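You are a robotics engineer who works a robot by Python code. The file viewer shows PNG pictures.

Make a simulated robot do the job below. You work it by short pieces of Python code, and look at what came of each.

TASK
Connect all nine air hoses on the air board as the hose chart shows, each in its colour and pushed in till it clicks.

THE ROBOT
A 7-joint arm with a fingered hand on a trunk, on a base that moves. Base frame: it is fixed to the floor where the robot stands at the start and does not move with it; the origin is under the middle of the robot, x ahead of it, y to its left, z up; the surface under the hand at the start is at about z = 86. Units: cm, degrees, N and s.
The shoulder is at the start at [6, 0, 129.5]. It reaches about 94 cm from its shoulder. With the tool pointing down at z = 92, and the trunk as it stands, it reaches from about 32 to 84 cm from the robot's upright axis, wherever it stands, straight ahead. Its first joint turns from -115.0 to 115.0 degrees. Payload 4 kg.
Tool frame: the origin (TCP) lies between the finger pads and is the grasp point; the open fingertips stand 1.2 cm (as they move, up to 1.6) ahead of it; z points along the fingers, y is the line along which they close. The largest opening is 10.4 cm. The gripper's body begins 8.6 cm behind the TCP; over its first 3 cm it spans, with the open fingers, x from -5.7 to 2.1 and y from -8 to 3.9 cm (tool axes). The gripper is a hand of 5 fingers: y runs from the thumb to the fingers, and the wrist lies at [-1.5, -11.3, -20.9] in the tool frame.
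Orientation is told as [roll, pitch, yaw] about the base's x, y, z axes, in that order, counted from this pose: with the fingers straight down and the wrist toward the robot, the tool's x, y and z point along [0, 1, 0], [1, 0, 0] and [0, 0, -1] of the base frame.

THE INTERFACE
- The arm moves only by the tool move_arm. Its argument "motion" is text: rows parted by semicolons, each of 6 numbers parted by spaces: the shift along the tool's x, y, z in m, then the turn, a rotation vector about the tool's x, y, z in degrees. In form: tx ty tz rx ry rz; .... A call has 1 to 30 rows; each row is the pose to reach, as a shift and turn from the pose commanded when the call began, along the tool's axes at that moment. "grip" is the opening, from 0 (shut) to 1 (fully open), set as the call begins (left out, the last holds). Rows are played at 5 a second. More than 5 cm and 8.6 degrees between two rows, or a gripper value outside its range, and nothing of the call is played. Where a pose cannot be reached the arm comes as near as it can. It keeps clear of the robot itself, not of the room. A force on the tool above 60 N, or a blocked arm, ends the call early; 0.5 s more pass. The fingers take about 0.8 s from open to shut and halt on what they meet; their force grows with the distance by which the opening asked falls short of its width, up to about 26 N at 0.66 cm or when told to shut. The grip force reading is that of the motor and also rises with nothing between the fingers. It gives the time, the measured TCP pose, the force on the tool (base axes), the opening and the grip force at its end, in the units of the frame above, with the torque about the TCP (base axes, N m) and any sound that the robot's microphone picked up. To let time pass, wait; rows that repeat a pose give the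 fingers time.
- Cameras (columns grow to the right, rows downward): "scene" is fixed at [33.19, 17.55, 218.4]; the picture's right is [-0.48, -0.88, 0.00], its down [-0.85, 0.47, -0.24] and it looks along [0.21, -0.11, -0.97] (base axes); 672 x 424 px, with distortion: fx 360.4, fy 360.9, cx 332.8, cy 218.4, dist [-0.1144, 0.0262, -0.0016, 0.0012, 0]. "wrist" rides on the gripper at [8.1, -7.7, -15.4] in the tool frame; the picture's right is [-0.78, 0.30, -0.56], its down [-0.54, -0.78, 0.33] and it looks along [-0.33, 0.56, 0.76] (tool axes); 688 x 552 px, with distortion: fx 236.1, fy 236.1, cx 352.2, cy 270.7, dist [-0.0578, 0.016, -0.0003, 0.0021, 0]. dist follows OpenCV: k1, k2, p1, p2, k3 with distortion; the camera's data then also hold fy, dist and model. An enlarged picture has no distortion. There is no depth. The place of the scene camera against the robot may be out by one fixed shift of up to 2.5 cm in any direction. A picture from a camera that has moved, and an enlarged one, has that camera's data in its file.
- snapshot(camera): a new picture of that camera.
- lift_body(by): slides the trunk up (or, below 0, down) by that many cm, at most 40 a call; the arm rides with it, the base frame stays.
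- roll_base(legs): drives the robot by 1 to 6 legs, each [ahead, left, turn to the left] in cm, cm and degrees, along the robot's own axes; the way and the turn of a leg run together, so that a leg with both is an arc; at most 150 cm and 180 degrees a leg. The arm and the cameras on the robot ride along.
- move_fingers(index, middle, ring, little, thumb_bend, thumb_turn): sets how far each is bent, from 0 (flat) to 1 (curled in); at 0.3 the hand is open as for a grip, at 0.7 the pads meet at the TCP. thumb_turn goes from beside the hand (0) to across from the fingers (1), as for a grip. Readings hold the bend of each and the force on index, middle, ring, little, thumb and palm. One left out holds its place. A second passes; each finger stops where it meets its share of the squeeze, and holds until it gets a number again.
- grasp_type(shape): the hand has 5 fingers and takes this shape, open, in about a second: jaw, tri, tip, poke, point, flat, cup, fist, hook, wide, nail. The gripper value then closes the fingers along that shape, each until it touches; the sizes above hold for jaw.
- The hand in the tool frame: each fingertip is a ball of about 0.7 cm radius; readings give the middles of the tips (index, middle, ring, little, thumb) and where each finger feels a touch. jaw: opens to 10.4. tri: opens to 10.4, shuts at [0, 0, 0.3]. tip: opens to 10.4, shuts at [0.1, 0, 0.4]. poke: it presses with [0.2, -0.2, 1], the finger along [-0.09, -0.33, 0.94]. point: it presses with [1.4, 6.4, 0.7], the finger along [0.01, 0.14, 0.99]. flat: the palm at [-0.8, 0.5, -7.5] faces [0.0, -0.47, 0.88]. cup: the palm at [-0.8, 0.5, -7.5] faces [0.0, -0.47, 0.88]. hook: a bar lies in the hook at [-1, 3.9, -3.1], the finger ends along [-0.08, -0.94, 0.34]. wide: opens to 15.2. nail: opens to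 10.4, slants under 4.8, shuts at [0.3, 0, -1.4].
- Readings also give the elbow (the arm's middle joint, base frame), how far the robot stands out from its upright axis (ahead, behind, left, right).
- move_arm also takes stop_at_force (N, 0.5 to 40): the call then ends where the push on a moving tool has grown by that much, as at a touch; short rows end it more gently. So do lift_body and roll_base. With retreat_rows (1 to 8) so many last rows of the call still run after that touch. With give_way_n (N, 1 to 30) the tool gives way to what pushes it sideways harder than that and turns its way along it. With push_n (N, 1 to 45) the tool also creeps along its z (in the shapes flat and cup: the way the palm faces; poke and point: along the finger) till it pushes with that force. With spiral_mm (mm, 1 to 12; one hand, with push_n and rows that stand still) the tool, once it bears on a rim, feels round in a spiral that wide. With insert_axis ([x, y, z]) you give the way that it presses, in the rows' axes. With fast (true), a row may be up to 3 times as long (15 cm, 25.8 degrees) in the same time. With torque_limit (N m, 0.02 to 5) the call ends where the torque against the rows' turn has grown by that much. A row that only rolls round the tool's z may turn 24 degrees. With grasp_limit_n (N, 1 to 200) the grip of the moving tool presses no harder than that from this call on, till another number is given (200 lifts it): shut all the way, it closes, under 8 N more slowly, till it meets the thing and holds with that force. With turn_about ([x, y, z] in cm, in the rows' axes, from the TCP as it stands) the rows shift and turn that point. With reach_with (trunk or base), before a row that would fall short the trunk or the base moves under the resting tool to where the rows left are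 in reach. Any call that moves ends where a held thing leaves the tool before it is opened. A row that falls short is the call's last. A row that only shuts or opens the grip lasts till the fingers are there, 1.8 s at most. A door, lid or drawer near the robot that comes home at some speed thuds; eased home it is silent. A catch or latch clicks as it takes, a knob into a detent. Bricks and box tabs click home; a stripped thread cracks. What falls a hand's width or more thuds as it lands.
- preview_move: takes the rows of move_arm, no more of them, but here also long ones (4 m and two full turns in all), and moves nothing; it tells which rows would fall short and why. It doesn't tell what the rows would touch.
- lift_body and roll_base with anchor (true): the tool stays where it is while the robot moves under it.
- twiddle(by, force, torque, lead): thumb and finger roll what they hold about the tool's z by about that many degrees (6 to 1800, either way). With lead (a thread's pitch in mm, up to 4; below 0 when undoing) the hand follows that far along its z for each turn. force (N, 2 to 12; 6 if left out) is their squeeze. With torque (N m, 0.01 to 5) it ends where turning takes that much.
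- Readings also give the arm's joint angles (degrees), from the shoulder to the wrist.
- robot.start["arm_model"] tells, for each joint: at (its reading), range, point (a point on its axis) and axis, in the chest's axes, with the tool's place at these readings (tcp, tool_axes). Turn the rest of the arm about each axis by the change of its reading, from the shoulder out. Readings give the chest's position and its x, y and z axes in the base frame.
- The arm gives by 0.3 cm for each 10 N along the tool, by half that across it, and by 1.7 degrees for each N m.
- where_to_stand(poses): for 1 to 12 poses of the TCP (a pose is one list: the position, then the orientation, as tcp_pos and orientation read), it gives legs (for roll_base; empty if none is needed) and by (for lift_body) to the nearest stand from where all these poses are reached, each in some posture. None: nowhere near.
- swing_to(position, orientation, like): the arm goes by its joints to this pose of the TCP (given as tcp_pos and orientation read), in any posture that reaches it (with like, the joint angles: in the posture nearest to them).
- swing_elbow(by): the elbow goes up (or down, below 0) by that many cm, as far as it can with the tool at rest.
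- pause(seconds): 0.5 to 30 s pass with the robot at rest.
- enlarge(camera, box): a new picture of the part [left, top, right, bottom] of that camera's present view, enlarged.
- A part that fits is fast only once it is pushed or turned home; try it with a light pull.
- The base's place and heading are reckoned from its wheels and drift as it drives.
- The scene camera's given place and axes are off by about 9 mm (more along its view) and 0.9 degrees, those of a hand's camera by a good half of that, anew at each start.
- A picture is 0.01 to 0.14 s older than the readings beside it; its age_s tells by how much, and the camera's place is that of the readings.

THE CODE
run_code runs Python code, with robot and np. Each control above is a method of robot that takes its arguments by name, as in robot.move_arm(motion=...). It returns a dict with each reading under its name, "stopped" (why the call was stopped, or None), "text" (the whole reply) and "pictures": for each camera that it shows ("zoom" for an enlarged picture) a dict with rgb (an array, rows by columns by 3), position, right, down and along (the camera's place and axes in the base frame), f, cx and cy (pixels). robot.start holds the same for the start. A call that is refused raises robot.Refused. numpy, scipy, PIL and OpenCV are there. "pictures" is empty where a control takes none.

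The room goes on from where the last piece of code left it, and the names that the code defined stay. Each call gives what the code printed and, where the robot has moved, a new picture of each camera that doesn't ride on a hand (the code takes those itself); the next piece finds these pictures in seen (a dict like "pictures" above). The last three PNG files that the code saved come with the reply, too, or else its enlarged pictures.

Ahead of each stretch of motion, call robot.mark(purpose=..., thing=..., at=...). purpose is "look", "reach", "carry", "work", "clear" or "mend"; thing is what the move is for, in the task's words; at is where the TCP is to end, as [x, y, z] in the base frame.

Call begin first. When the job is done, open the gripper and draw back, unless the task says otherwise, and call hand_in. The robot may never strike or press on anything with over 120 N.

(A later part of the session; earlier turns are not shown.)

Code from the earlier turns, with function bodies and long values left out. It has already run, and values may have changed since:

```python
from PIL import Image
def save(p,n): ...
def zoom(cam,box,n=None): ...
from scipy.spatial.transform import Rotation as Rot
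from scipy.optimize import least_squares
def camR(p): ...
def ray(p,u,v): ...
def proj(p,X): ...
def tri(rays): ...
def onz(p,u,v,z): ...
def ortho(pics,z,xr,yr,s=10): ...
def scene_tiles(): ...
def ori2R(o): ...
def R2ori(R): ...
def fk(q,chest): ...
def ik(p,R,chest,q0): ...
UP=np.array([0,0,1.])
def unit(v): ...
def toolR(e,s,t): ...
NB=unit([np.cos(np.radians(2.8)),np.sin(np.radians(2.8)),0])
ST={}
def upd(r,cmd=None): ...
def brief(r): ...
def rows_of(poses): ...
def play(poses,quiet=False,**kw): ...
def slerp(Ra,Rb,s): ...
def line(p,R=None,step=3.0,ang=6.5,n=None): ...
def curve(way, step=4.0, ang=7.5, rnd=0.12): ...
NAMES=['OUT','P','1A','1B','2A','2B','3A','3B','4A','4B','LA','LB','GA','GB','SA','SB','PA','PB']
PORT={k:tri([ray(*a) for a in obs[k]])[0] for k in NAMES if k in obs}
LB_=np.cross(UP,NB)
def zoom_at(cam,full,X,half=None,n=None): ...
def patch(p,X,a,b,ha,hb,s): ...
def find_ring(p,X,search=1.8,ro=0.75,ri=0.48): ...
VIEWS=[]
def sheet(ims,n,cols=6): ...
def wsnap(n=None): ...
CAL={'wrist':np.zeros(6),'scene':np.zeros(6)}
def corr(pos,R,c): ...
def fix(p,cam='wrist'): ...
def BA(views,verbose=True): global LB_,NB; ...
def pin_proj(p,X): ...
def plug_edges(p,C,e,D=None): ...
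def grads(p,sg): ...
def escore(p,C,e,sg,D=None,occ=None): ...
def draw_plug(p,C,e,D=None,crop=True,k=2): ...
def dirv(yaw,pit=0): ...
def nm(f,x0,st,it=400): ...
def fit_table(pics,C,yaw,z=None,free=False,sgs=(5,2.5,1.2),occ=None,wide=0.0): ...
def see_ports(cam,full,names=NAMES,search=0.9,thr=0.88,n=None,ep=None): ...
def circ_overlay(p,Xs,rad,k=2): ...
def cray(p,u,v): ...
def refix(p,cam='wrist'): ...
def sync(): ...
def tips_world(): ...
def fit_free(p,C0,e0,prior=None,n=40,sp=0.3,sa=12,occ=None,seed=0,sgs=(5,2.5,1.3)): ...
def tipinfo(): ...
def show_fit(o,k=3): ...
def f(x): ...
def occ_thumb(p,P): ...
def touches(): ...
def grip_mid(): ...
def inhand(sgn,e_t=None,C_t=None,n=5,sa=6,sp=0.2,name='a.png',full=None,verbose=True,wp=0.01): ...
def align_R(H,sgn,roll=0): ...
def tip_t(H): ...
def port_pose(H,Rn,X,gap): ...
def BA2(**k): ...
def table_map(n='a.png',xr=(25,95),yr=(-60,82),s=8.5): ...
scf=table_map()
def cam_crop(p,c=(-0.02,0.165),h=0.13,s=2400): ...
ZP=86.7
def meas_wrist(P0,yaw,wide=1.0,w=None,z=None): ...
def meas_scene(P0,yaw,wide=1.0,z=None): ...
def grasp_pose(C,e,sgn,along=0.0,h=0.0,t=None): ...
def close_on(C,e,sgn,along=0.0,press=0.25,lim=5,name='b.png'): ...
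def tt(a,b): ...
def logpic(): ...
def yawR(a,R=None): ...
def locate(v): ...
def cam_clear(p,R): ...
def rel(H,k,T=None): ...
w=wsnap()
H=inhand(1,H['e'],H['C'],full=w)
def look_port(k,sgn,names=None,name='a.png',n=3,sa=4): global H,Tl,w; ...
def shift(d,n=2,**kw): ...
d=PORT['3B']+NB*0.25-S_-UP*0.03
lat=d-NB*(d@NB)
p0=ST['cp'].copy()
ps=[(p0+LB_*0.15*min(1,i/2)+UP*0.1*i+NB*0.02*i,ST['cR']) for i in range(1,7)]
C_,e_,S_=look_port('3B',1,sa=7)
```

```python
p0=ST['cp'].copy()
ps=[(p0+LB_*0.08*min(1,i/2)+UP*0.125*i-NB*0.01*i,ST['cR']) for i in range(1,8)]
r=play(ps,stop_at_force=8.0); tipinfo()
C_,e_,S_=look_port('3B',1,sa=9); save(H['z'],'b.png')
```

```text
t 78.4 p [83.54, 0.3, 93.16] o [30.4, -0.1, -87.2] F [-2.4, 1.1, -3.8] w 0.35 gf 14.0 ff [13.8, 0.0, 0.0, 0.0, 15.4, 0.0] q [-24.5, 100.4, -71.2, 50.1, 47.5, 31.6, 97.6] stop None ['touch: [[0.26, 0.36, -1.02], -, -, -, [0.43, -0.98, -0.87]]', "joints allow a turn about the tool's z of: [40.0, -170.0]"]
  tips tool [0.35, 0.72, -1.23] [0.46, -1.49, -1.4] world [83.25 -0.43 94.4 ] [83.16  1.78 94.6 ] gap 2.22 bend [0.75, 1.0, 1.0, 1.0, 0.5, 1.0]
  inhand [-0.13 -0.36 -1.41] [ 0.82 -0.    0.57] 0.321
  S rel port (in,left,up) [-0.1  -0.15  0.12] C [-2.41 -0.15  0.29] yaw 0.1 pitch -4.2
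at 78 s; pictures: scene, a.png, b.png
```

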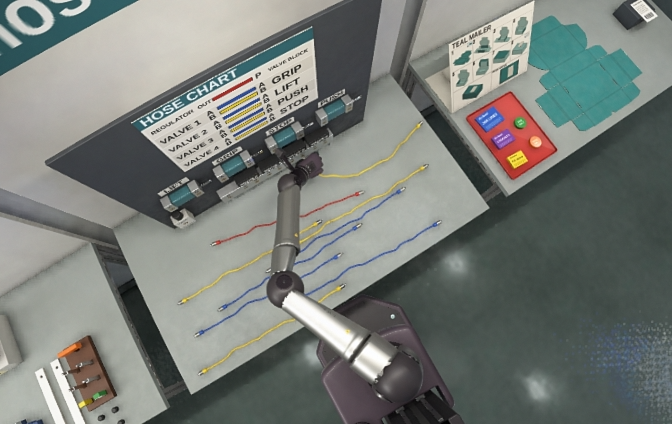

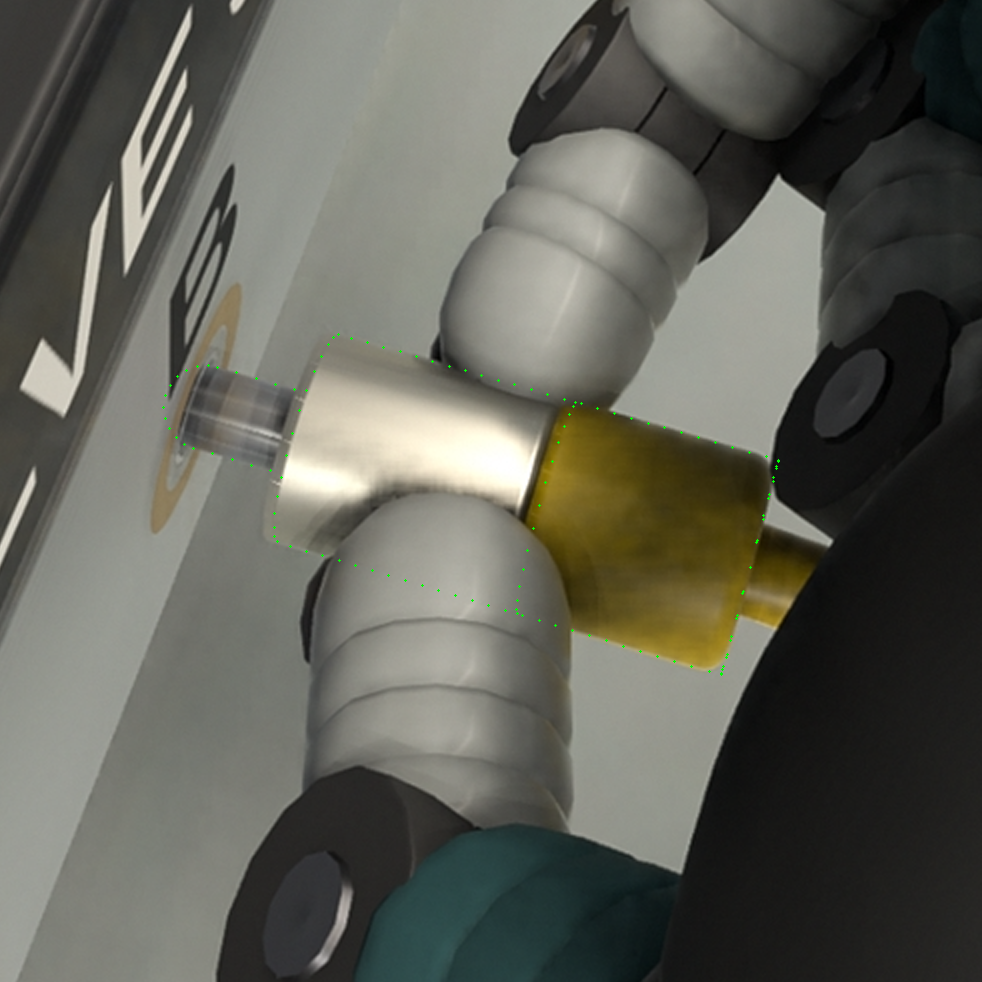

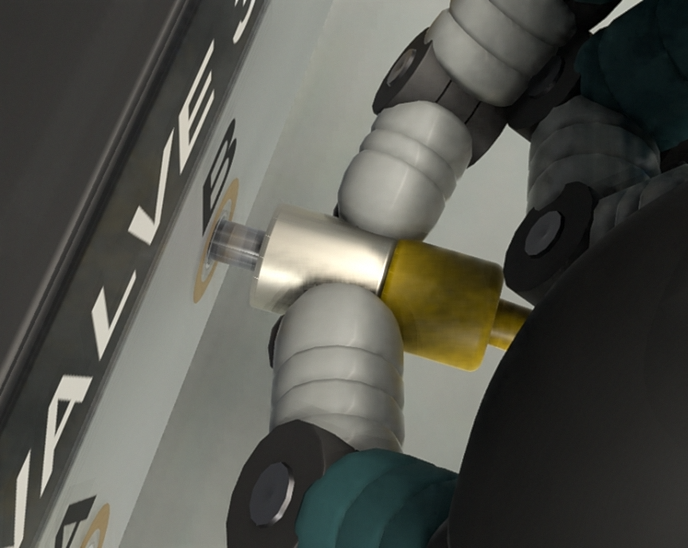

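```python
p0=ST['cp'].copy(); R0_=ST['cR'].copy(); piv=np.array([0.35,-0.37,-1.3]); pw=p0+R0_@piv
def lean(R,a): return Rot.from_rotvec(-LB_*np.radians(a)).as_matrix()@R   # +a: more tilt (wrist back)
ps=[]
for i in range(1,9):
    R=lean(R0_,2*min(1,i/4)); ps.append((pw+NB*0.125*i+LB_*0.06*min(1,i/2)-UP*0.12*min(1,i/3)-R@piv,R))
print(R2ori(ps[-1][1]))
r=play(ps,stop_at_force=14.0); tipinfo()
C_,e_,S_=look_port('3B',1,sa=5); save(H['z'],'b.png')
```

```text
[ 32.6   -0.11 -87.  ]
t 80.4 p [84.17, 0.32, 93.26] o [32.0, 0.2, -87.3] F [-9.5, -0.7, -0.8] w 0.4 gf 14.3 ff [15.1, 0.0, 0.1, 0.1, 15.3, 0.1] q [-23.6, 101.2, -72.2, 48.0, 47.4, 31.4, 99.9] stop None ['touch: [[0.14, 0.29, -0.94], -, -, -, [0.24, -1.01, -0.87]]', "joints allow a turn about the tool's z of: [40.0, -170.0]"]
  tips tool [0.41, 0.78, -1.29] [0.28, -1.41, -1.54] world [83.87 -0.48 94.57] [83.53  1.7  94.72] gap 2.21 bend [0.75, 1.0, 1.0, 1.0, 0.5, 1.0]
  inhand [-0.38 -0.52 -1.46] [ 0.79 -0.16  0.6 ] 0.204
  S rel port (in,left,up) [0.23 0.35 0.07] C [-2.05 -0.01  0.28] yaw 9.0 pitch -5.2
at 80 s; pictures: scene, a.png, b.png
```

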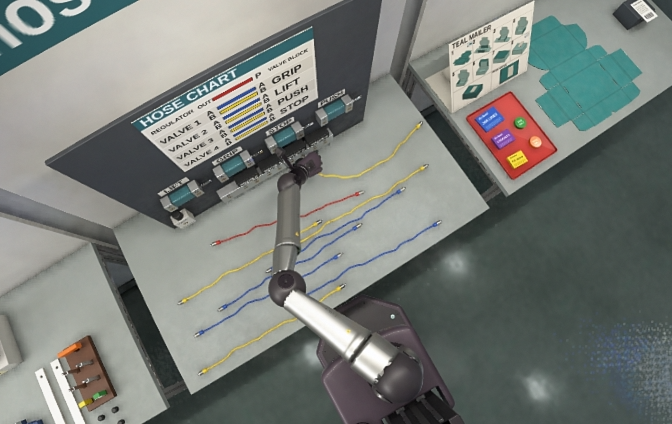

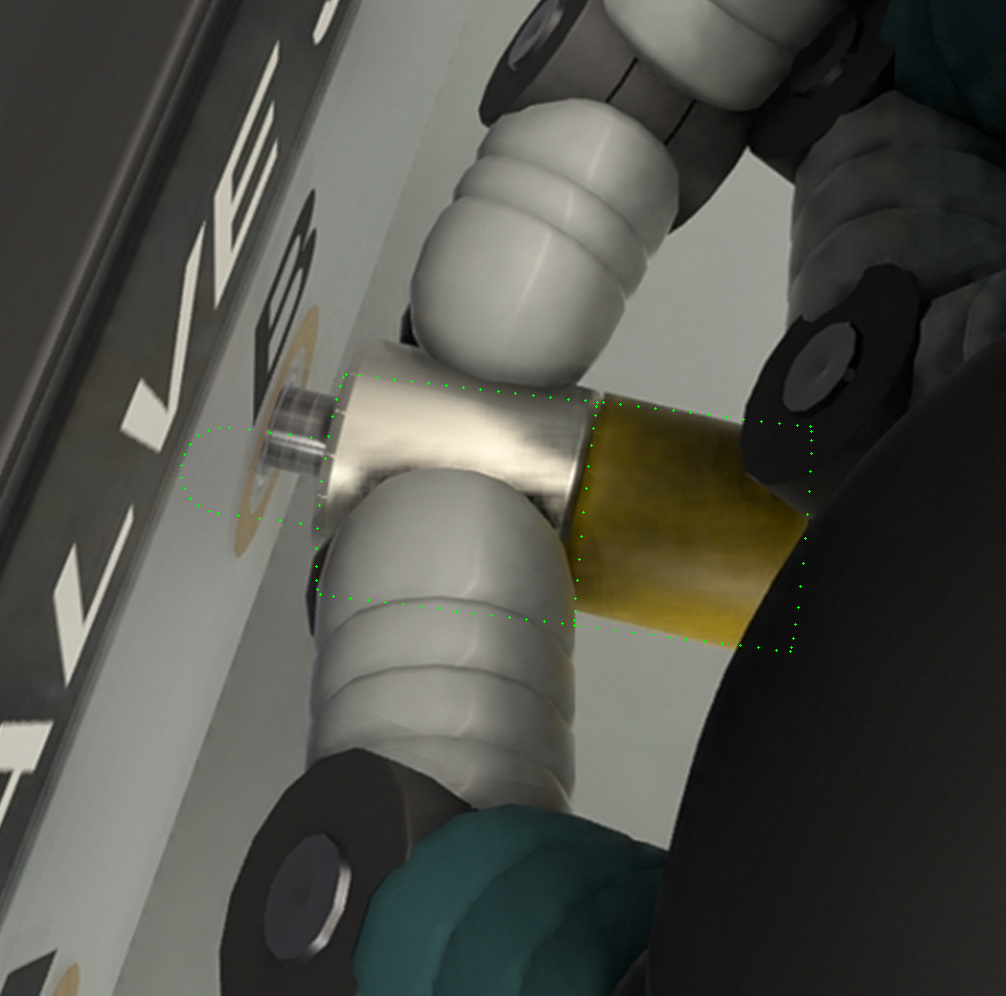

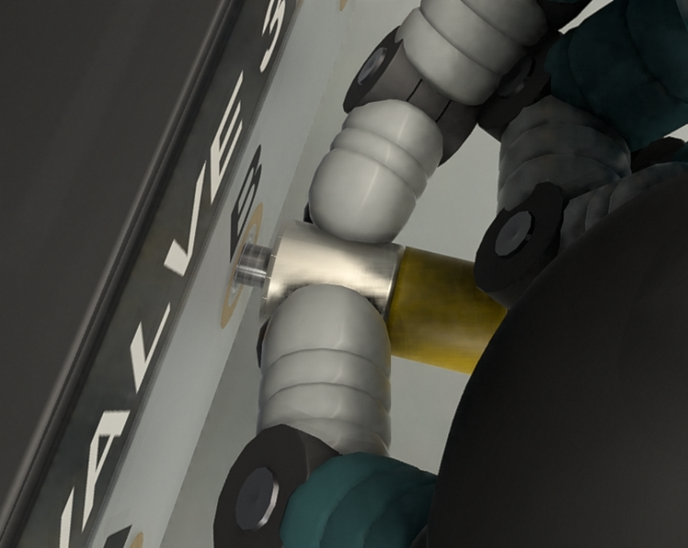

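```python
p0=ST['cp'].copy(); R=ST['cR']
ps=[(p0,R)]*3+[(p0+NB*0.1*i-UP*0.02*i,R) for i in range(1,7)]
r=play(ps,stop_at_force=14.0,grip=0.0,grasp_limit_n=200); tipinfo()
w=wsnap(); zoom_at('wrist',w,PORT['3B']-NB*1.5,n='b.png'); zoom_at('scene',scf,PORT['3B'],half=25,n='c.png');
```

```text
t 82.5 p [84.66, 0.46, 93.14] o [32.0, 0.1, -87.4] F [-14.7, 1.4, -1.1] w 0.35 gf 26.0 ff [24.8, 0.0, 0.0, 0.1, 27.1, 0.0] q [-22.7, 101.7, -73.0, 45.8, 46.9, 32.4, 101.2] stop None ['touch: [[0.11, 0.43, -0.76], -, -, -, [0.24, -0.99, -0.86]]', "joints allow a turn about the tool's z of: [40.0, -160.0]", 'heard: snap']
  tips tool [0.41, 0.78, -1.29] [0.28, -1.41, -1.54] world [84.36 -0.34 94.45] [84.02  1.84 94.6 ] gap 2.21 bend [0.75, 1.0, 1.0, 1.0, 0.5, 1.0]
at 83 s; pictures: scene, b.png, c.png
```

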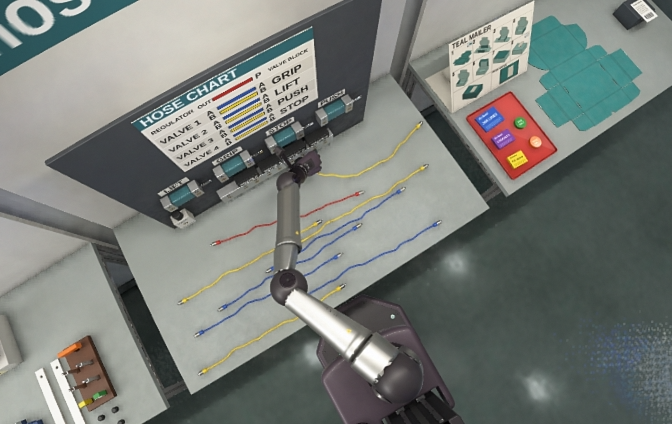

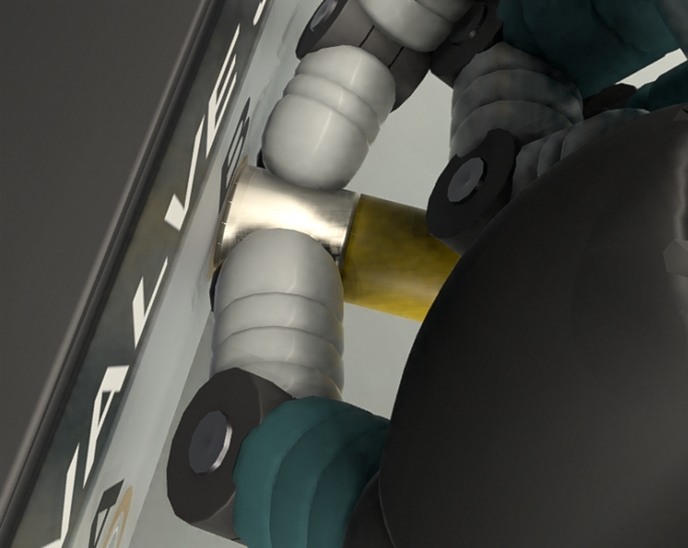

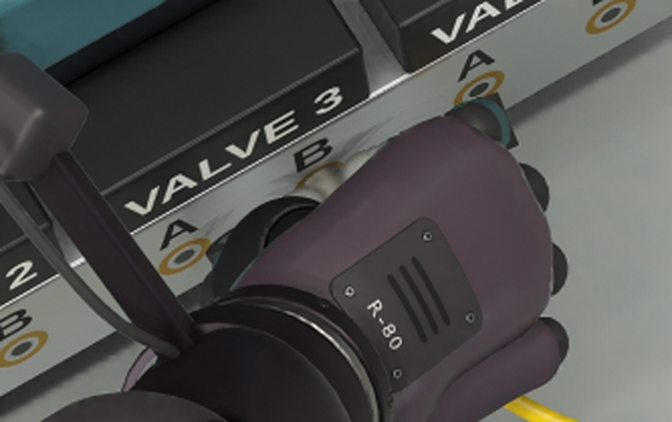

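```python
p0=ST['cp'].copy(); R=ST['cR']
r=play([(p0-NB*d,R) for d in (0.25,0.45,0.6,0.7,0.7,0.7)]); tipinfo()
w=wsnap(); zoom_at('wrist',w,PORT['3B']-NB*1.5,n='b.png');
```

```text
t 84.0 p [84.53, 0.48, 93.08] o [32.0, 0.1, -87.1] F [2.8, -0.3, -1.7] w 0.32 gf 14.4 ff [12.5, 0.0, 0.0, 0.0, 11.2, 0.0] q [-23.5, 101.2, -72.2, 47.7, 47.2, 31.4, 100.1] stop None ['mean force: [0.86, -0.42, -1.49]', 'touch: [[0.42, 0.32, -0.95], -, -, -, [0.33, -1.03, -0.96]]', "joints allow a turn about the tool's z of: [40.0, -170.0]"]
  tips tool [0.41, 0.78, -1.29] [0.42, -1.41, -1.39] world [84.23 -0.32 94.39] [84.08  1.87 94.48] gap 2.19 bend [0.75, 1.0, 1.0, 1.0, 0.5, 1.0]
at 84 s; pictures: scene, b.png
```

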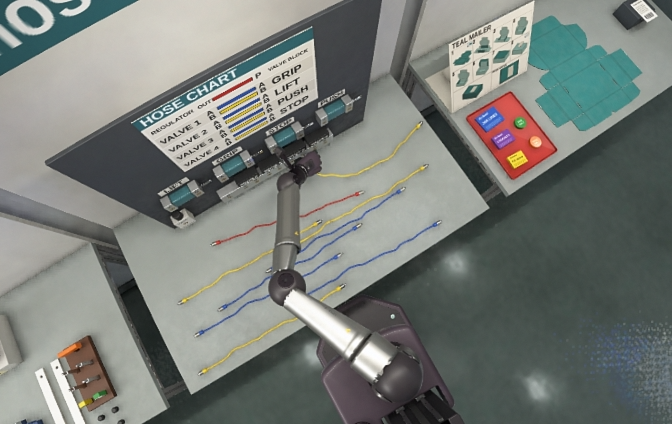

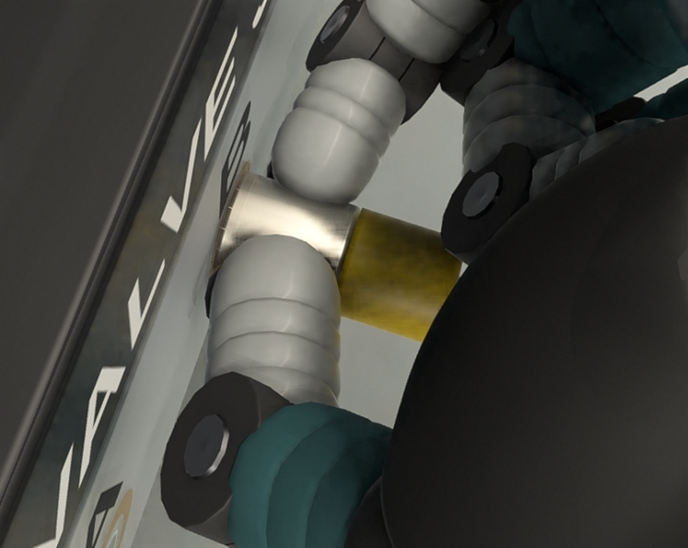

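```python
robot.mark(purpose='clear',thing='yellow hose plug in valve 3 B',at=[78,0,98])
def release(back=(5,4.5),g=0.23):
    p0=ST['cp'].copy(); R=ST['cR']; up=-R[:,2]; up=unit(up-NB*(up@NB))
    ps=[(p0+NB*0.08,R)]*3+[(p0-NB*a*back[0]+up*b*back[1],R) for a,b in((0.05,0.12),(0.18,0.35),(0.45,0.65),(0.78,0.9),(1,1))]
    return play(ps,grip=g)
r=release()
w=wsnap('b.png'); v=see_ports('wrist',w); VIEWS.append(v); s=BA2()
zoom_at('wrist',w,PORT['3B']-NB*1.5,n='c.png')
scf=table_map()
```

```text
t 86.8 p [79.5, 0.15, 97.74] o [32.1, 0.3, -87.2] F [0.1, 0.6, 0.0] w 2.39 gf 0.0 ff [0.0, 0.0, 0.1, 0.0, 0.1, 0.0] q [-30.9, 90.9, -64.5, 68.0, 48.9, 23.2, 87.5] stop None ["joints allow a turn about the tool's z of: [100.0, -330.0]"]
psi,depths,heights [  2.86  84.94  84.94  84.96  94.14  94.13 109.59] sd [0.13 0.06 0.05 0.04 0.1  0.09 0.09]
lat [ 45.65  27.21  20.42  16.03  10.75   6.36   1.07  -3.32  -8.61 -13.    43.58  33.81  24.63  14.85   5.66  -4.13 -13.31 -23.09]
wrist [-0.42  0.1  -0.07  0.08 -0.02  0.05] sd [0.05 0.07 0.11 0.03 0.06 0.07] scene [-0.41 -0.12 -0.09  1.18  0.02  0.35]
rms [0.1 0.2 0.2 0.2 0.2 0.2 0.1]
at 87 s; pictures: scene, b.png, c.png, a.png
```

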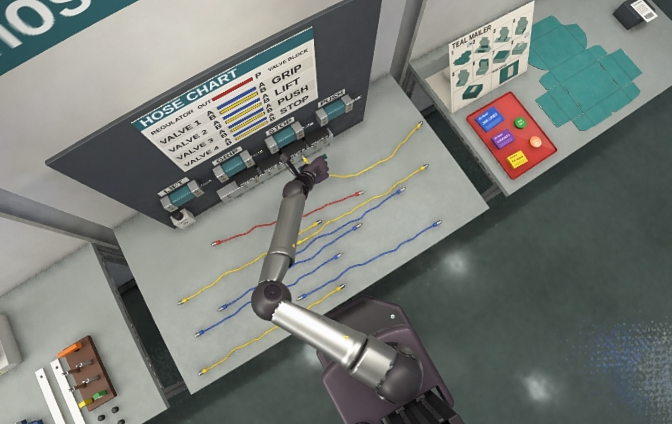

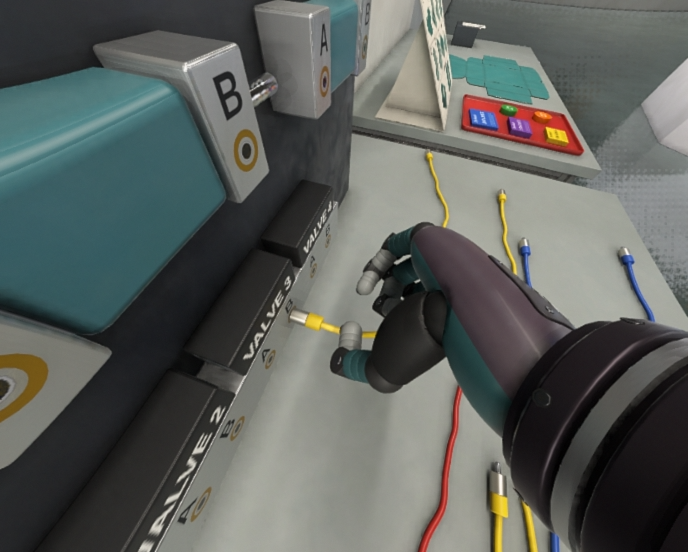

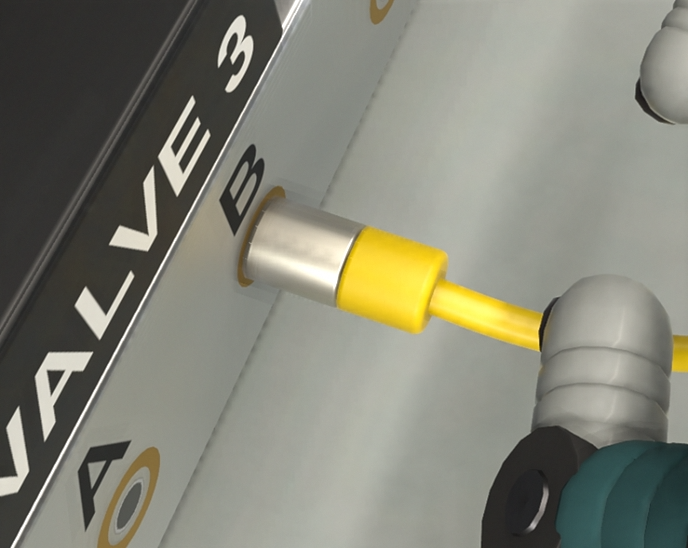

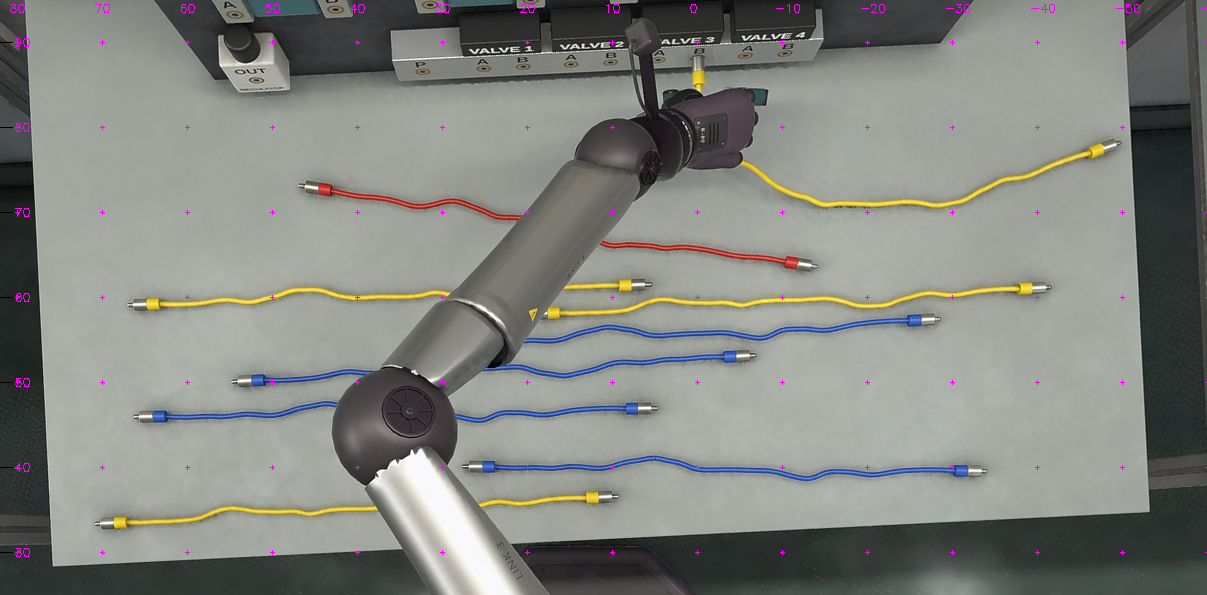

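```python
WR=np.eye(3);Wt=np.zeros(3)
def upd(r,cmd=None):
    ST['r']=r; ST['p']=WR@np.array(r['tcp_pos'],float)+Wt; ST['R']=WR@ori2R(r['orientation'])
    if cmd is None or r['stopped']: ST['cp'],ST['cR']=ST['p'].copy(),ST['R'].copy()
    else: ST['cp'],ST['cR']=np.array(cmd[0],float),cmd[1]
    return r
def fix(p,cam='wrist'):
    q={k:v for k,v in p.items() if not k.startswith('g')}; pos,R=corr(np.array(p['position'],float),camR(p),CAL[cam])
    if cam=='wrist': pos=WR@pos+Wt; R=WR@R
    q['position']=pos; q['right'],q['down'],q['along']=R.T; return q
def locate(v,rs=(0.2,0.2,0.2),ts=(0.12,0.12,0.12),c0=None,verbose=True):
    pos,R=corr(v['pos'],v['R'],CAL['wrist']); pos=WR@pos+Wt; R=WR@R; ks=list(v['obs'])
    if not ks: return np.eye(3),np.zeros(3)
    c0=ST['p'] if c0 is None else c0
    def T(x): Q=Rot.from_rotvec(np.radians(x[:3])).as_matrix(); return Q,c0-Q@c0+x[3:]
    def f(x):
        Q,t=T(x); c=(np.array([PORT[k] for k in ks])-(Q@pos+t))@(Q@R); c/=np.linalg.norm(c,axis=1)[:,None]
        return np.r_[(c-np.array([v['obs'][k] for k in ks])).ravel()/0.0006,x[:3]/rs,x[3:]/ts]
    s=least_squares(f,np.zeros(6),loss='soft_l1',f_scale=2)
    if verbose: print('  locate',ks,s.x,'res %.2f'%np.sqrt(np.mean(s.fun[:-6]**2)))
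    return T(s.x)
DONE={'3B'}
def free_ports(): return [k for k in NAMES if k not in DONE]
def relocate(w=None,search=1.6,gain=1.0):
    global WR,Wt
    w=w or wsnap(); v=see_ports('wrist',w,names=free_ports(),search=search)
    if len(v['obs'])<2: print('  relocate: too few ports',list(v['obs'])); return False
    Q,t=locate(v,rs=(0.12,0.12,0.6),ts=(0.7,0.7,0.08))
    a=Rot.from_matrix(Q).as_rotvec()[2]*gain; Qz=Rot.from_rotvec([0,0,a]).as_matrix(); d=(Q@ST['p']+t-ST['p'])*gain; d[2]=0
    tz=ST['p']+d-Qz@ST['p']; WR=Qz@WR; Wt=Qz@Wt+tz
    for a_,b_ in(('p','R'),('cp','cR')): ST[a_]=Qz@ST[a_]+tz; ST[b_]=Qz@ST[b_]
    return True
def preview(path):
    t=robot.preview_move(motion=rows_of(path))['text'].split('\n'); t=[l for l in t if not l.startswith('fingertips')]; print(len(path),t); return 'every row is in reach' in t[0]
TILT=32; PIN=np.array([0.32,-0.37,-1.35]); ALONG=-0.45
def grasp_pose(C,e,h=0.0,t=None,along=None):
    Rg=toolR(e,1,TILT if t is None else t); return C+e*(ALONG if along is None else along)+UP*(0.25+h)-Rg@PIN,Rg
oR,z_=meas_scene([72.9,44.7,ZP],81,wide=0.6); print(oR)
C,e=oR[0],oR[1]; p,Rg=grasp_pose(C,e,h=4.0)
dB=np.array([5.6,13.7,-8.0]); sync()
path=curve([(ST['cp']+[-5,2,1.5],slerp(ST['cR'],Rg,0.15)),(p-dB,Rg)])
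preview(path); print(p,p-dB)
```

```text
(array([72.77, 44.4 , 86.7 ]), array([0.15, 0.99, 0.  ]), np.float64(81.29062183505724), np.float64(0.46093476716009013))
13 ['every row is in reach']
[73.14 44.34 89.64] [67.54 30.64 97.64]
at 87 s; pictures: scene, 305_zoom.png
```

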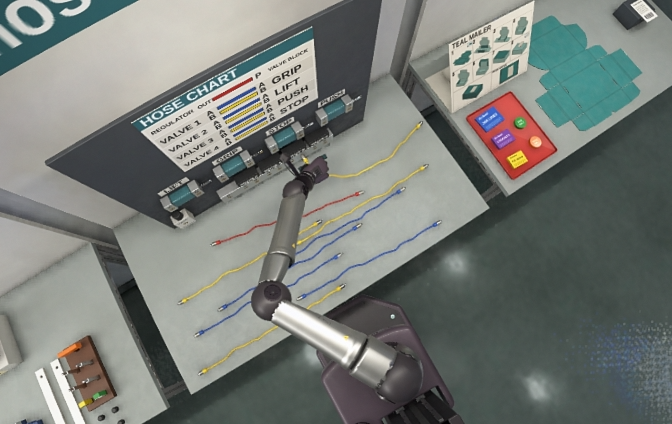

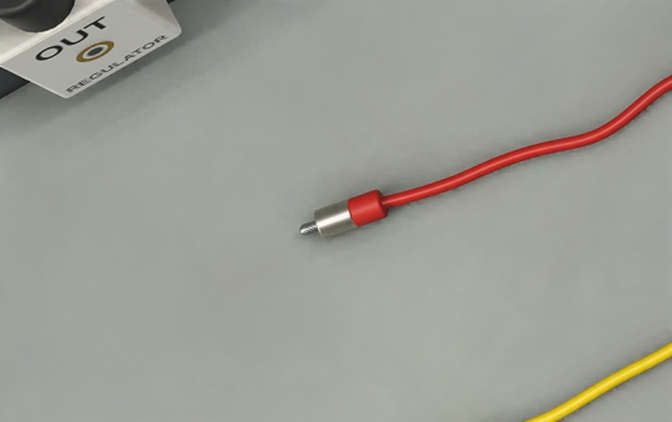

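```python
robot.mark(purpose='reach',thing='red hose plug (left end)',at=grasp_pose(C,e)[0].tolist())
r=play(path)
r=upd(robot.roll_base(legs=[[5.6,13.7,0]])); brief(r); print(r['robot x, y, heading'])
r=upd(robot.lift_body(by=-8)); brief(r); print(r['chest position'],r['elbow'])
w=wsnap('b.png'); relocate(w); print(WR,Wt)
o,z_=meas_wrist(C,oR[2],wide=0.6,w=w); print(o); Image.fromarray(draw_plug(z_,*o[:2])).save('a.png')
```

```text
t 89.9 p [67.57, 30.65, 97.37] o [31.9, -0.5, -8.8] F [0.3, 0.7, 0.1] w 2.39 gf 0.0 ff [0.0, 0.0, 0.0, 0.1, 0.0, 0.1] q [-5.8, 61.4, 7.3, 95.2, -19.8, -23.5, 47.9] stop None ["joints allow a turn about the tool's z of: [170.0, -350.0]"]
t 91.6 p [73.21, 44.28, 97.36] o [31.6, -0.3, -9.2] F [0.2, -0.1, -0.3] w 2.39 gf 0.0 ff [0.0, 0.1, 0.1, 0.1, 0.0, 0.1] q [-5.8, 61.4, 7.3, 95.0, -19.7, -23.0, 47.9] stop None []
[9.77, 25.33, -0.2]
t 93.1 p [73.22, 44.34, 89.36] o [31.8, -0.2, -9.2] F [-0.5, -0.1, -0.2] w 2.39 gf 0.1 ff [0.0, 0.0, 0.1, 0.0, 0.0, 0.1] q [-5.7, 61.6, 7.5, 95.0, -19.5, -23.1, 47.6] stop None []
[10.2, 25.13, 121.58] [46.2, 27.84, 138.23]
  locate ['OUT', 'P', '1A', '1B'] [ 0.04 -0.02 -0.03 -0.21  0.01  0.05] res 0.15
[[ 1.  0.  0.]
 [-0.  1.  0.]
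 [ 0.  0.  1.]] [-0.23  0.05  0.  ]
(array([72.78, 44.36, 86.7 ]), array([0.17, 0.98, 0.  ]), np.float64(79.92696227195827), np.float64(0.27861028807470045))
at 93 s; pictures: scene, b.png, a.png
```

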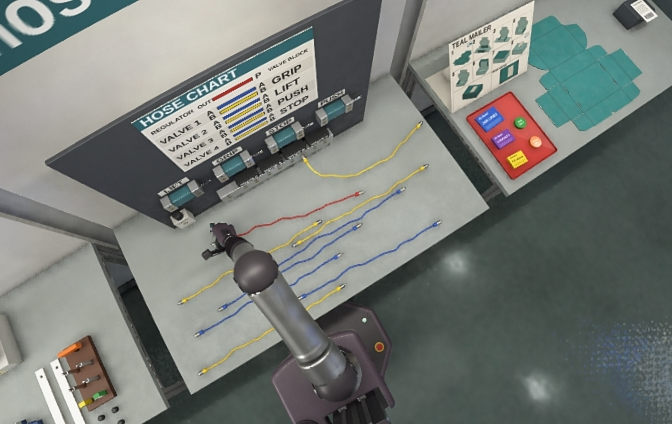

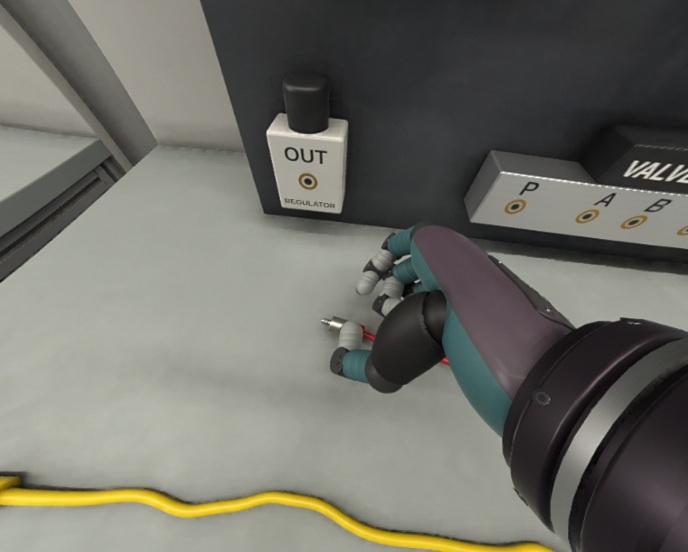

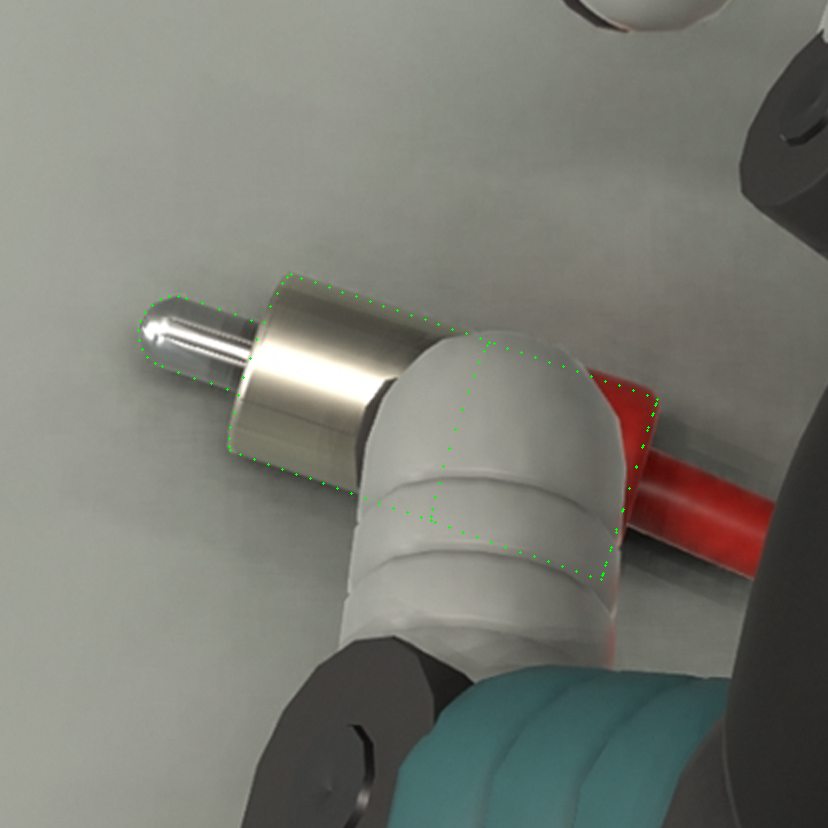

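```python
PIN=np.array([0.3,-0.15,-1.4])
def close_and_lift(C,e,t=None,press=0.13,lift=(0.5,1.2,2.0),lim=200,check=True,along=None):
    if check:
        w=wsnap(); z=fix(zoom_at('wrist',fix(w),C)); yaw=np.degrees(np.arctan2(e[1],e[0]))
        o=fit_table([z],C,yaw,z=C[2],wide=0.4); print('  seen',o[0],round(o[2],1),round(o[3],2),'expected',C,round(yaw,1))
        Image.fromarray(draw_plug(z,*o[:2],k=1)).save('c.png')
        if o[3]>0.27 and np.linalg.norm(o[0]-C)<0.8: C=o[0]
    zc=ST['cp'][2]; sync(); p,Rg=grasp_pose(C,e,-press,t,along)
    r=play([(p,ST['cR'])]*6,grip=0.0,grasp_limit_n=6); tipinfo()
    if lift: r=play([(ST['cp']+[0,0,h],ST['cR']) for h in lift],grip=0.0,grasp_limit_n=lim); tipinfo()
    return r
sync(); p,Rg=grasp_pose(C,e,h=0.08)
r=play(line(p,Rg,n=4)); tipinfo()
r=close_and_lift(C,e)
H=inhand(1)
```

```text
t 94.3 p [73.19, 44.46, 85.85] o [31.9, -0.2, -8.6] F [0.0, -0.5, 0.0] w 2.39 gf 0.0 ff [0.0, 0.1, 0.1, 0.1, 0.1, 0.0] q [-5.9, 67.0, 7.2, 91.9, -19.6, -25.4, 46.6] stop None ["joints allow a turn about the tool's z of: [170.0, -340.0]"]
  tips tool [0.17, 1.85, -1.28] [0.19, -2.03, -1.49] world [74.72 43.67 87.03] [70.87 44.16 87.21] gap 3.89 bend [0.71, 0.93, 0.95, 0.96, 0.5, 1.0]
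  seen [72.72 44.51 86.7 ] 80.8 0.46 expected [72.77 44.4  86.7 ] 81.3
t 95.9 p [73.11, 44.44, 85.55] o [31.7, -0.1, -8.6] F [-0.9, -0.2, 1.8] w 0.89 gf 3.2 ff [5.5, 0.1, 0.0, 0.0, 5.0, 0.0] q [-6.1, 67.5, 7.0, 92.0, -19.3, -25.9, 46.4] stop None ['mean force: [-0.14, 0.07, 1.35]', 'touch: [[0.2, 0.68, -1.21], -, -, -, [0.31, -0.8, -1.48]]', "joints allow a turn about the tool's z of: [170.0, -340.0]"]
  tips tool [0.25, 0.97, -1.31] [0.27, -1.45, -1.51] world [73.78 43.84 86.8 ] [71.38 44.11 86.97] gap 2.43 bend [0.74, 0.97, 0.98, 1.0, 0.5, 1.0]
t 97.3 p [73.24, 44.37, 87.35] o [31.7, -0.1, -8.6] F [0.4, -0.9, -0.3] w 0.72 gf 11.8 ff [11.0, 0.0, 0.0, 0.0, 11.1, 0.0] q [-5.6, 64.8, 7.6, 93.3, -19.6, -24.4, 46.6] stop None ['touch: [[0.46, 0.54, -1.13], -, -, -, [0.46, -0.8, -1.41]]', "joints allow a turn about the tool's z of: [170.0, -340.0]"]
  tips tool [0.46, 0.97, -1.33] [0.32, -1.33, -1.65] world [73.94 43.93 88.72] [71.62 44.   88.92] gap 2.33 bend [0.75, 1.0, 1.0, 1.0, 0.5, 1.0]
  C [72.86 44.57 88.66] yaw 81.6 pitch -1.3 score 0.353 tool [ 0.83 -0.2  -1.03] [ 0.84 -0.    0.54]
  C [72.86 44.57 88.66] yaw 81.6 pitch -1.3 score 0.353 tool [ 0.83 -0.2  -1.03] [ 0.84 -0.    0.54]
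  mid [ 0.43 -0.16 -1.38]
at 97 s; pictures: scene, c.png, a.png
```

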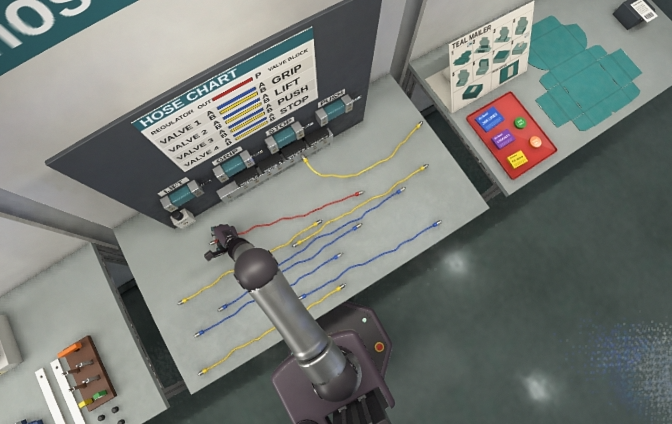

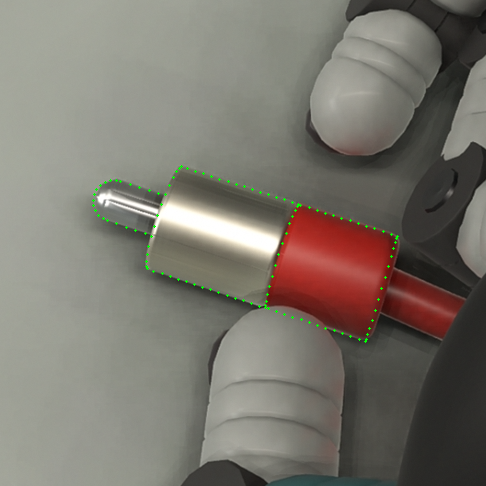

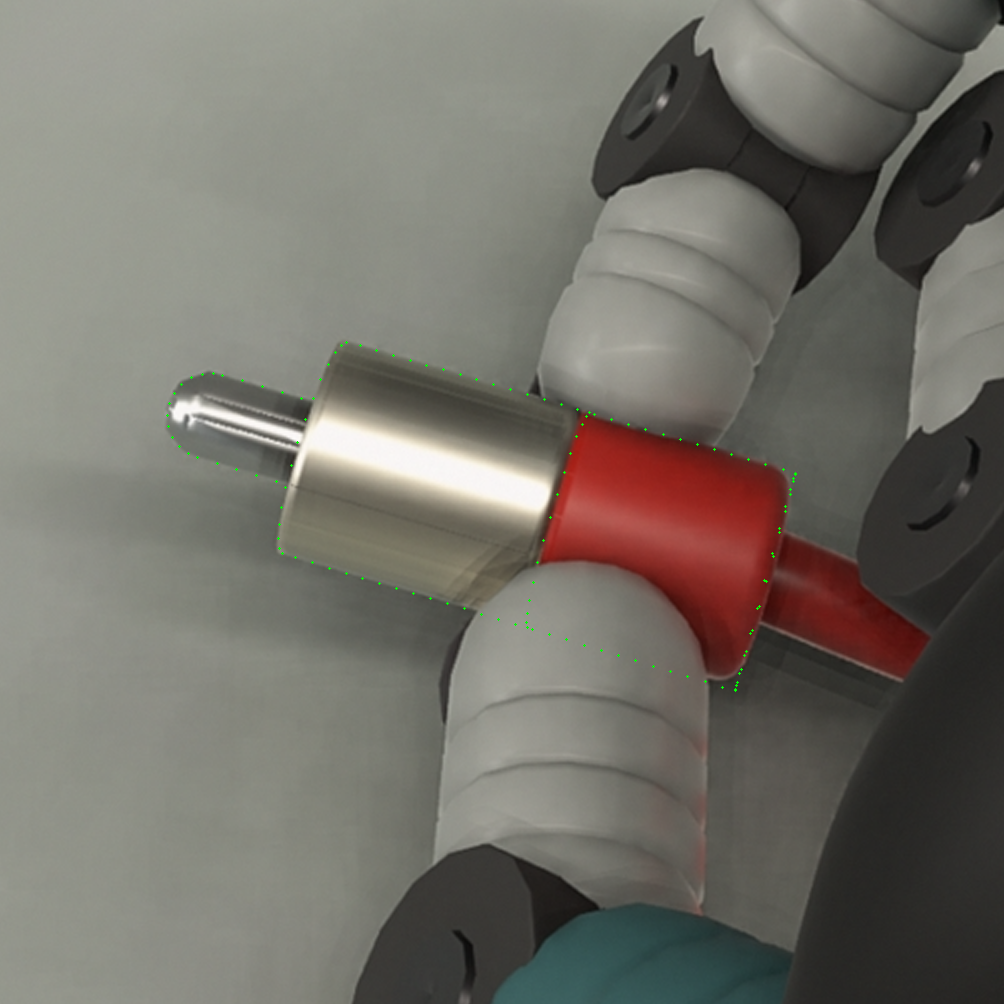

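```python
def look_port(k,name='a.png',n=3,sa=4,sp=0.12):
    global H,w,Tl
    w=wsnap(); near=sorted(free_ports(),key=lambda j:np.linalg.norm(PORT[j]-PORT[k]))[:5]
    v=see_ports('wrist',w,names=near); Tl=locate(v)
    H=inhand(1,H['e'],H['C'],full=w,name=name,n=n,sa=sa,sp=sp,verbose=False); print('  inhand',H['C'],H['e'],round(H['s'],3)); return rel(H,k,Tl)
K='OUT'
Rn=align_R(H,1); pp=port_pose(H,Rn,PORT[K],1.3); sync(); print(pp,R2ori(Rn))
robot.mark(purpose='carry',thing='red hose to regulator OUT',at=(pp+NB*2.3).tolist())
path=curve([(pp-NB*2.2+[0,-0.6,-0.8],slerp(ST['cR'],Rn,0.88)),(pp,Rn)],step=2.5,ang=6.5)
if preview(path):
    r=play(path); tipinfo()
    C_,e_,S_=look_port(K,sa=9,n=5); save(w,'b.png')
```

```text
[78.55 49.44 92.82] [ 32.97   0.   -87.41]
14 ['every row is in reach']
t 100.7 p [78.61, 49.55, 92.83] o [33.0, 0.2, -87.3] F [0.1, -0.5, -0.3] w 0.64 gf 12.0 ff [10.5, 0.0, 0.0, 0.1, 10.4, 0.1] q [-64.4, 101.8, -88.4, 56.8, 53.4, 61.3, 120.7] stop None ['touch: [[0.29, 0.48, -1.31], -, -, -, [0.3, -0.75, -1.24]]', "joints allow a turn about the tool's z of: [70.0, -20.0]"]
  tips tool [0.23, 0.96, -1.24] [0.35, -1.31, -1.53] world [77.96 48.58 93.99] [77.8  50.84 94.31] gap 2.29 bend [0.75, 1.0, 1.0, 1.0, 0.5, 1.0]
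  locate ['OUT'] [ 0.01 -0.01 -0.02  0.04 -0.11  0.06] res 0.09
  inhand [ 0.48 -0.23 -1.15] [ 0.92 -0.04  0.39] 0.414
  S rel port (in,left,up) [-2.08  0.13  0.38] C [-4.36  0.05 -0.03] yaw 2.1 pitch 10.1
at 101 s; pictures: scene, a.png, b.png
```

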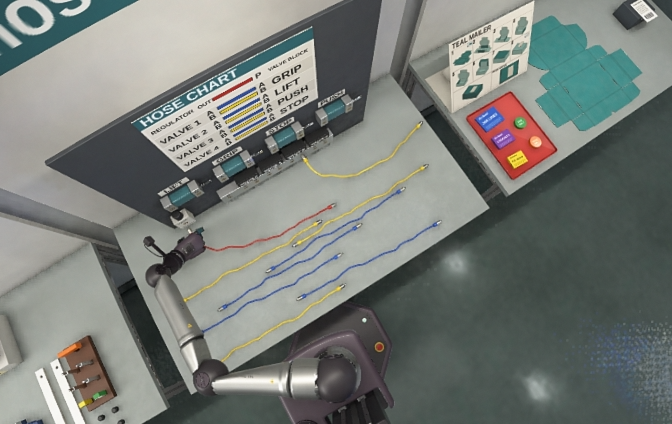

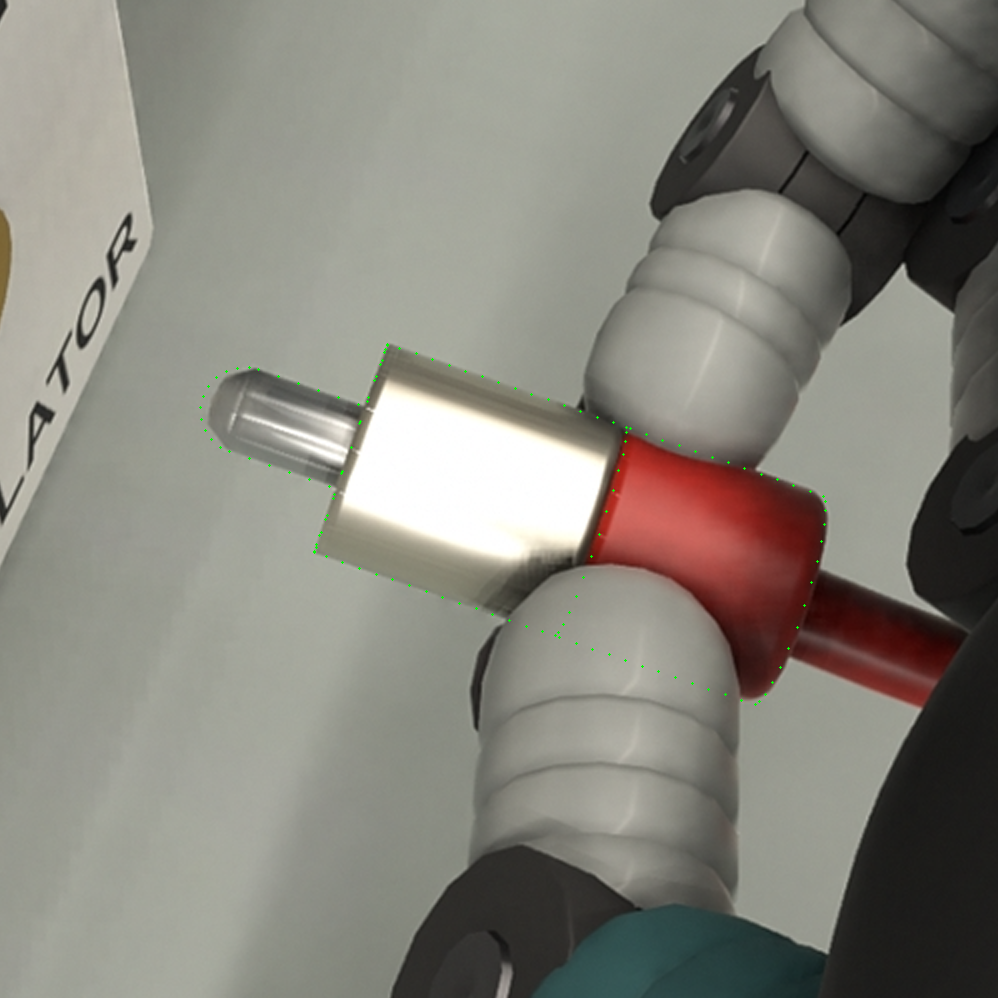

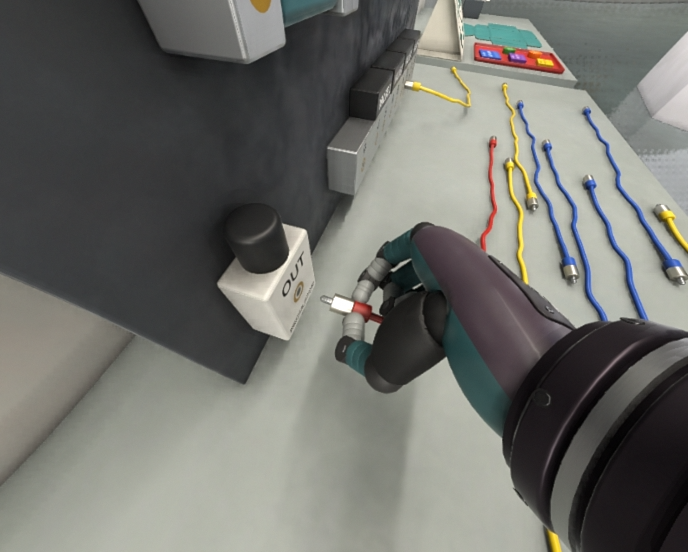

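```python
def rot_to(a,b,f=1.0):
    ax=np.cross(a,b); n=np.linalg.norm(ax)
    return np.eye(3) if n<1e-9 else Rot.from_rotvec(ax/n*np.arctan2(n,a@b)*f).as_matrix()
def tilt_now(R=None):
    R=ST['R'] if R is None else R; return np.degrees(np.arcsin(R[:,2]@NB))
def aim(k,C,e,S,gap=0.55,tmin=22,n=4):
    # turn the hand about the tip so that the plug is normal to the face (as far as tmin allows) and put S on the axis
    sync(); Q=rot_to(e,NB); R=Q@ST['R']; t=tilt_now(R)
    if t<tmin:
        Q2=Rot.from_rotvec(unit(np.cross(R[:,2],NB))*np.radians(tmin-t)).as_matrix(); Q=Q2@Q; R=Q@ST['R']
    pt=Tl[0]@ST['p']+Tl[1]
    p=(PORT[k]-NB*gap)-Q@(S-pt)-(pt-ST['p'])
    return play(line(p,R,n=n))
r=aim(K,C_,e_,S_,tmin=22); tipinfo()
C_,e_,S_=look_port(K,sa=6); save(H['z'],'b.png')
```

```text
t 102.1 p [79.87, 49.59, 92.89] o [23.0, -0.1, -89.4] F [-0.3, 0.0, -0.5] w 0.64 gf 11.0 ff [10.4, 0.0, 0.0, 0.1, 10.2, 0.1] q [-54.4, 98.3, -87.2, 41.5, 50.6, 73.3, 119.1] stop None ['touch: [[0.37, 0.52, -1.2], -, -, -, [0.24, -0.76, -1.16]]', "joints allow a turn about the tool's z of: [30.0, -250.0]"]
  tips tool [0.23, 0.96, -1.24] [0.35, -1.31, -1.53] world [79.4  48.64 94.12] [79.37 50.91 94.43] gap 2.29 bend [0.75, 1.0, 1.0, 1.0, 0.5, 1.0]
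  inhand [ 0.48 -0.3  -1.07] [ 0.92 -0.04  0.39] 0.36
  S rel port (in,left,up) [-0.56  0.21 -0.07] C [-2.87  0.21 -0.07] yaw -0.1 pitch 0.1
at 102 s; pictures: scene, a.png, b.png
```

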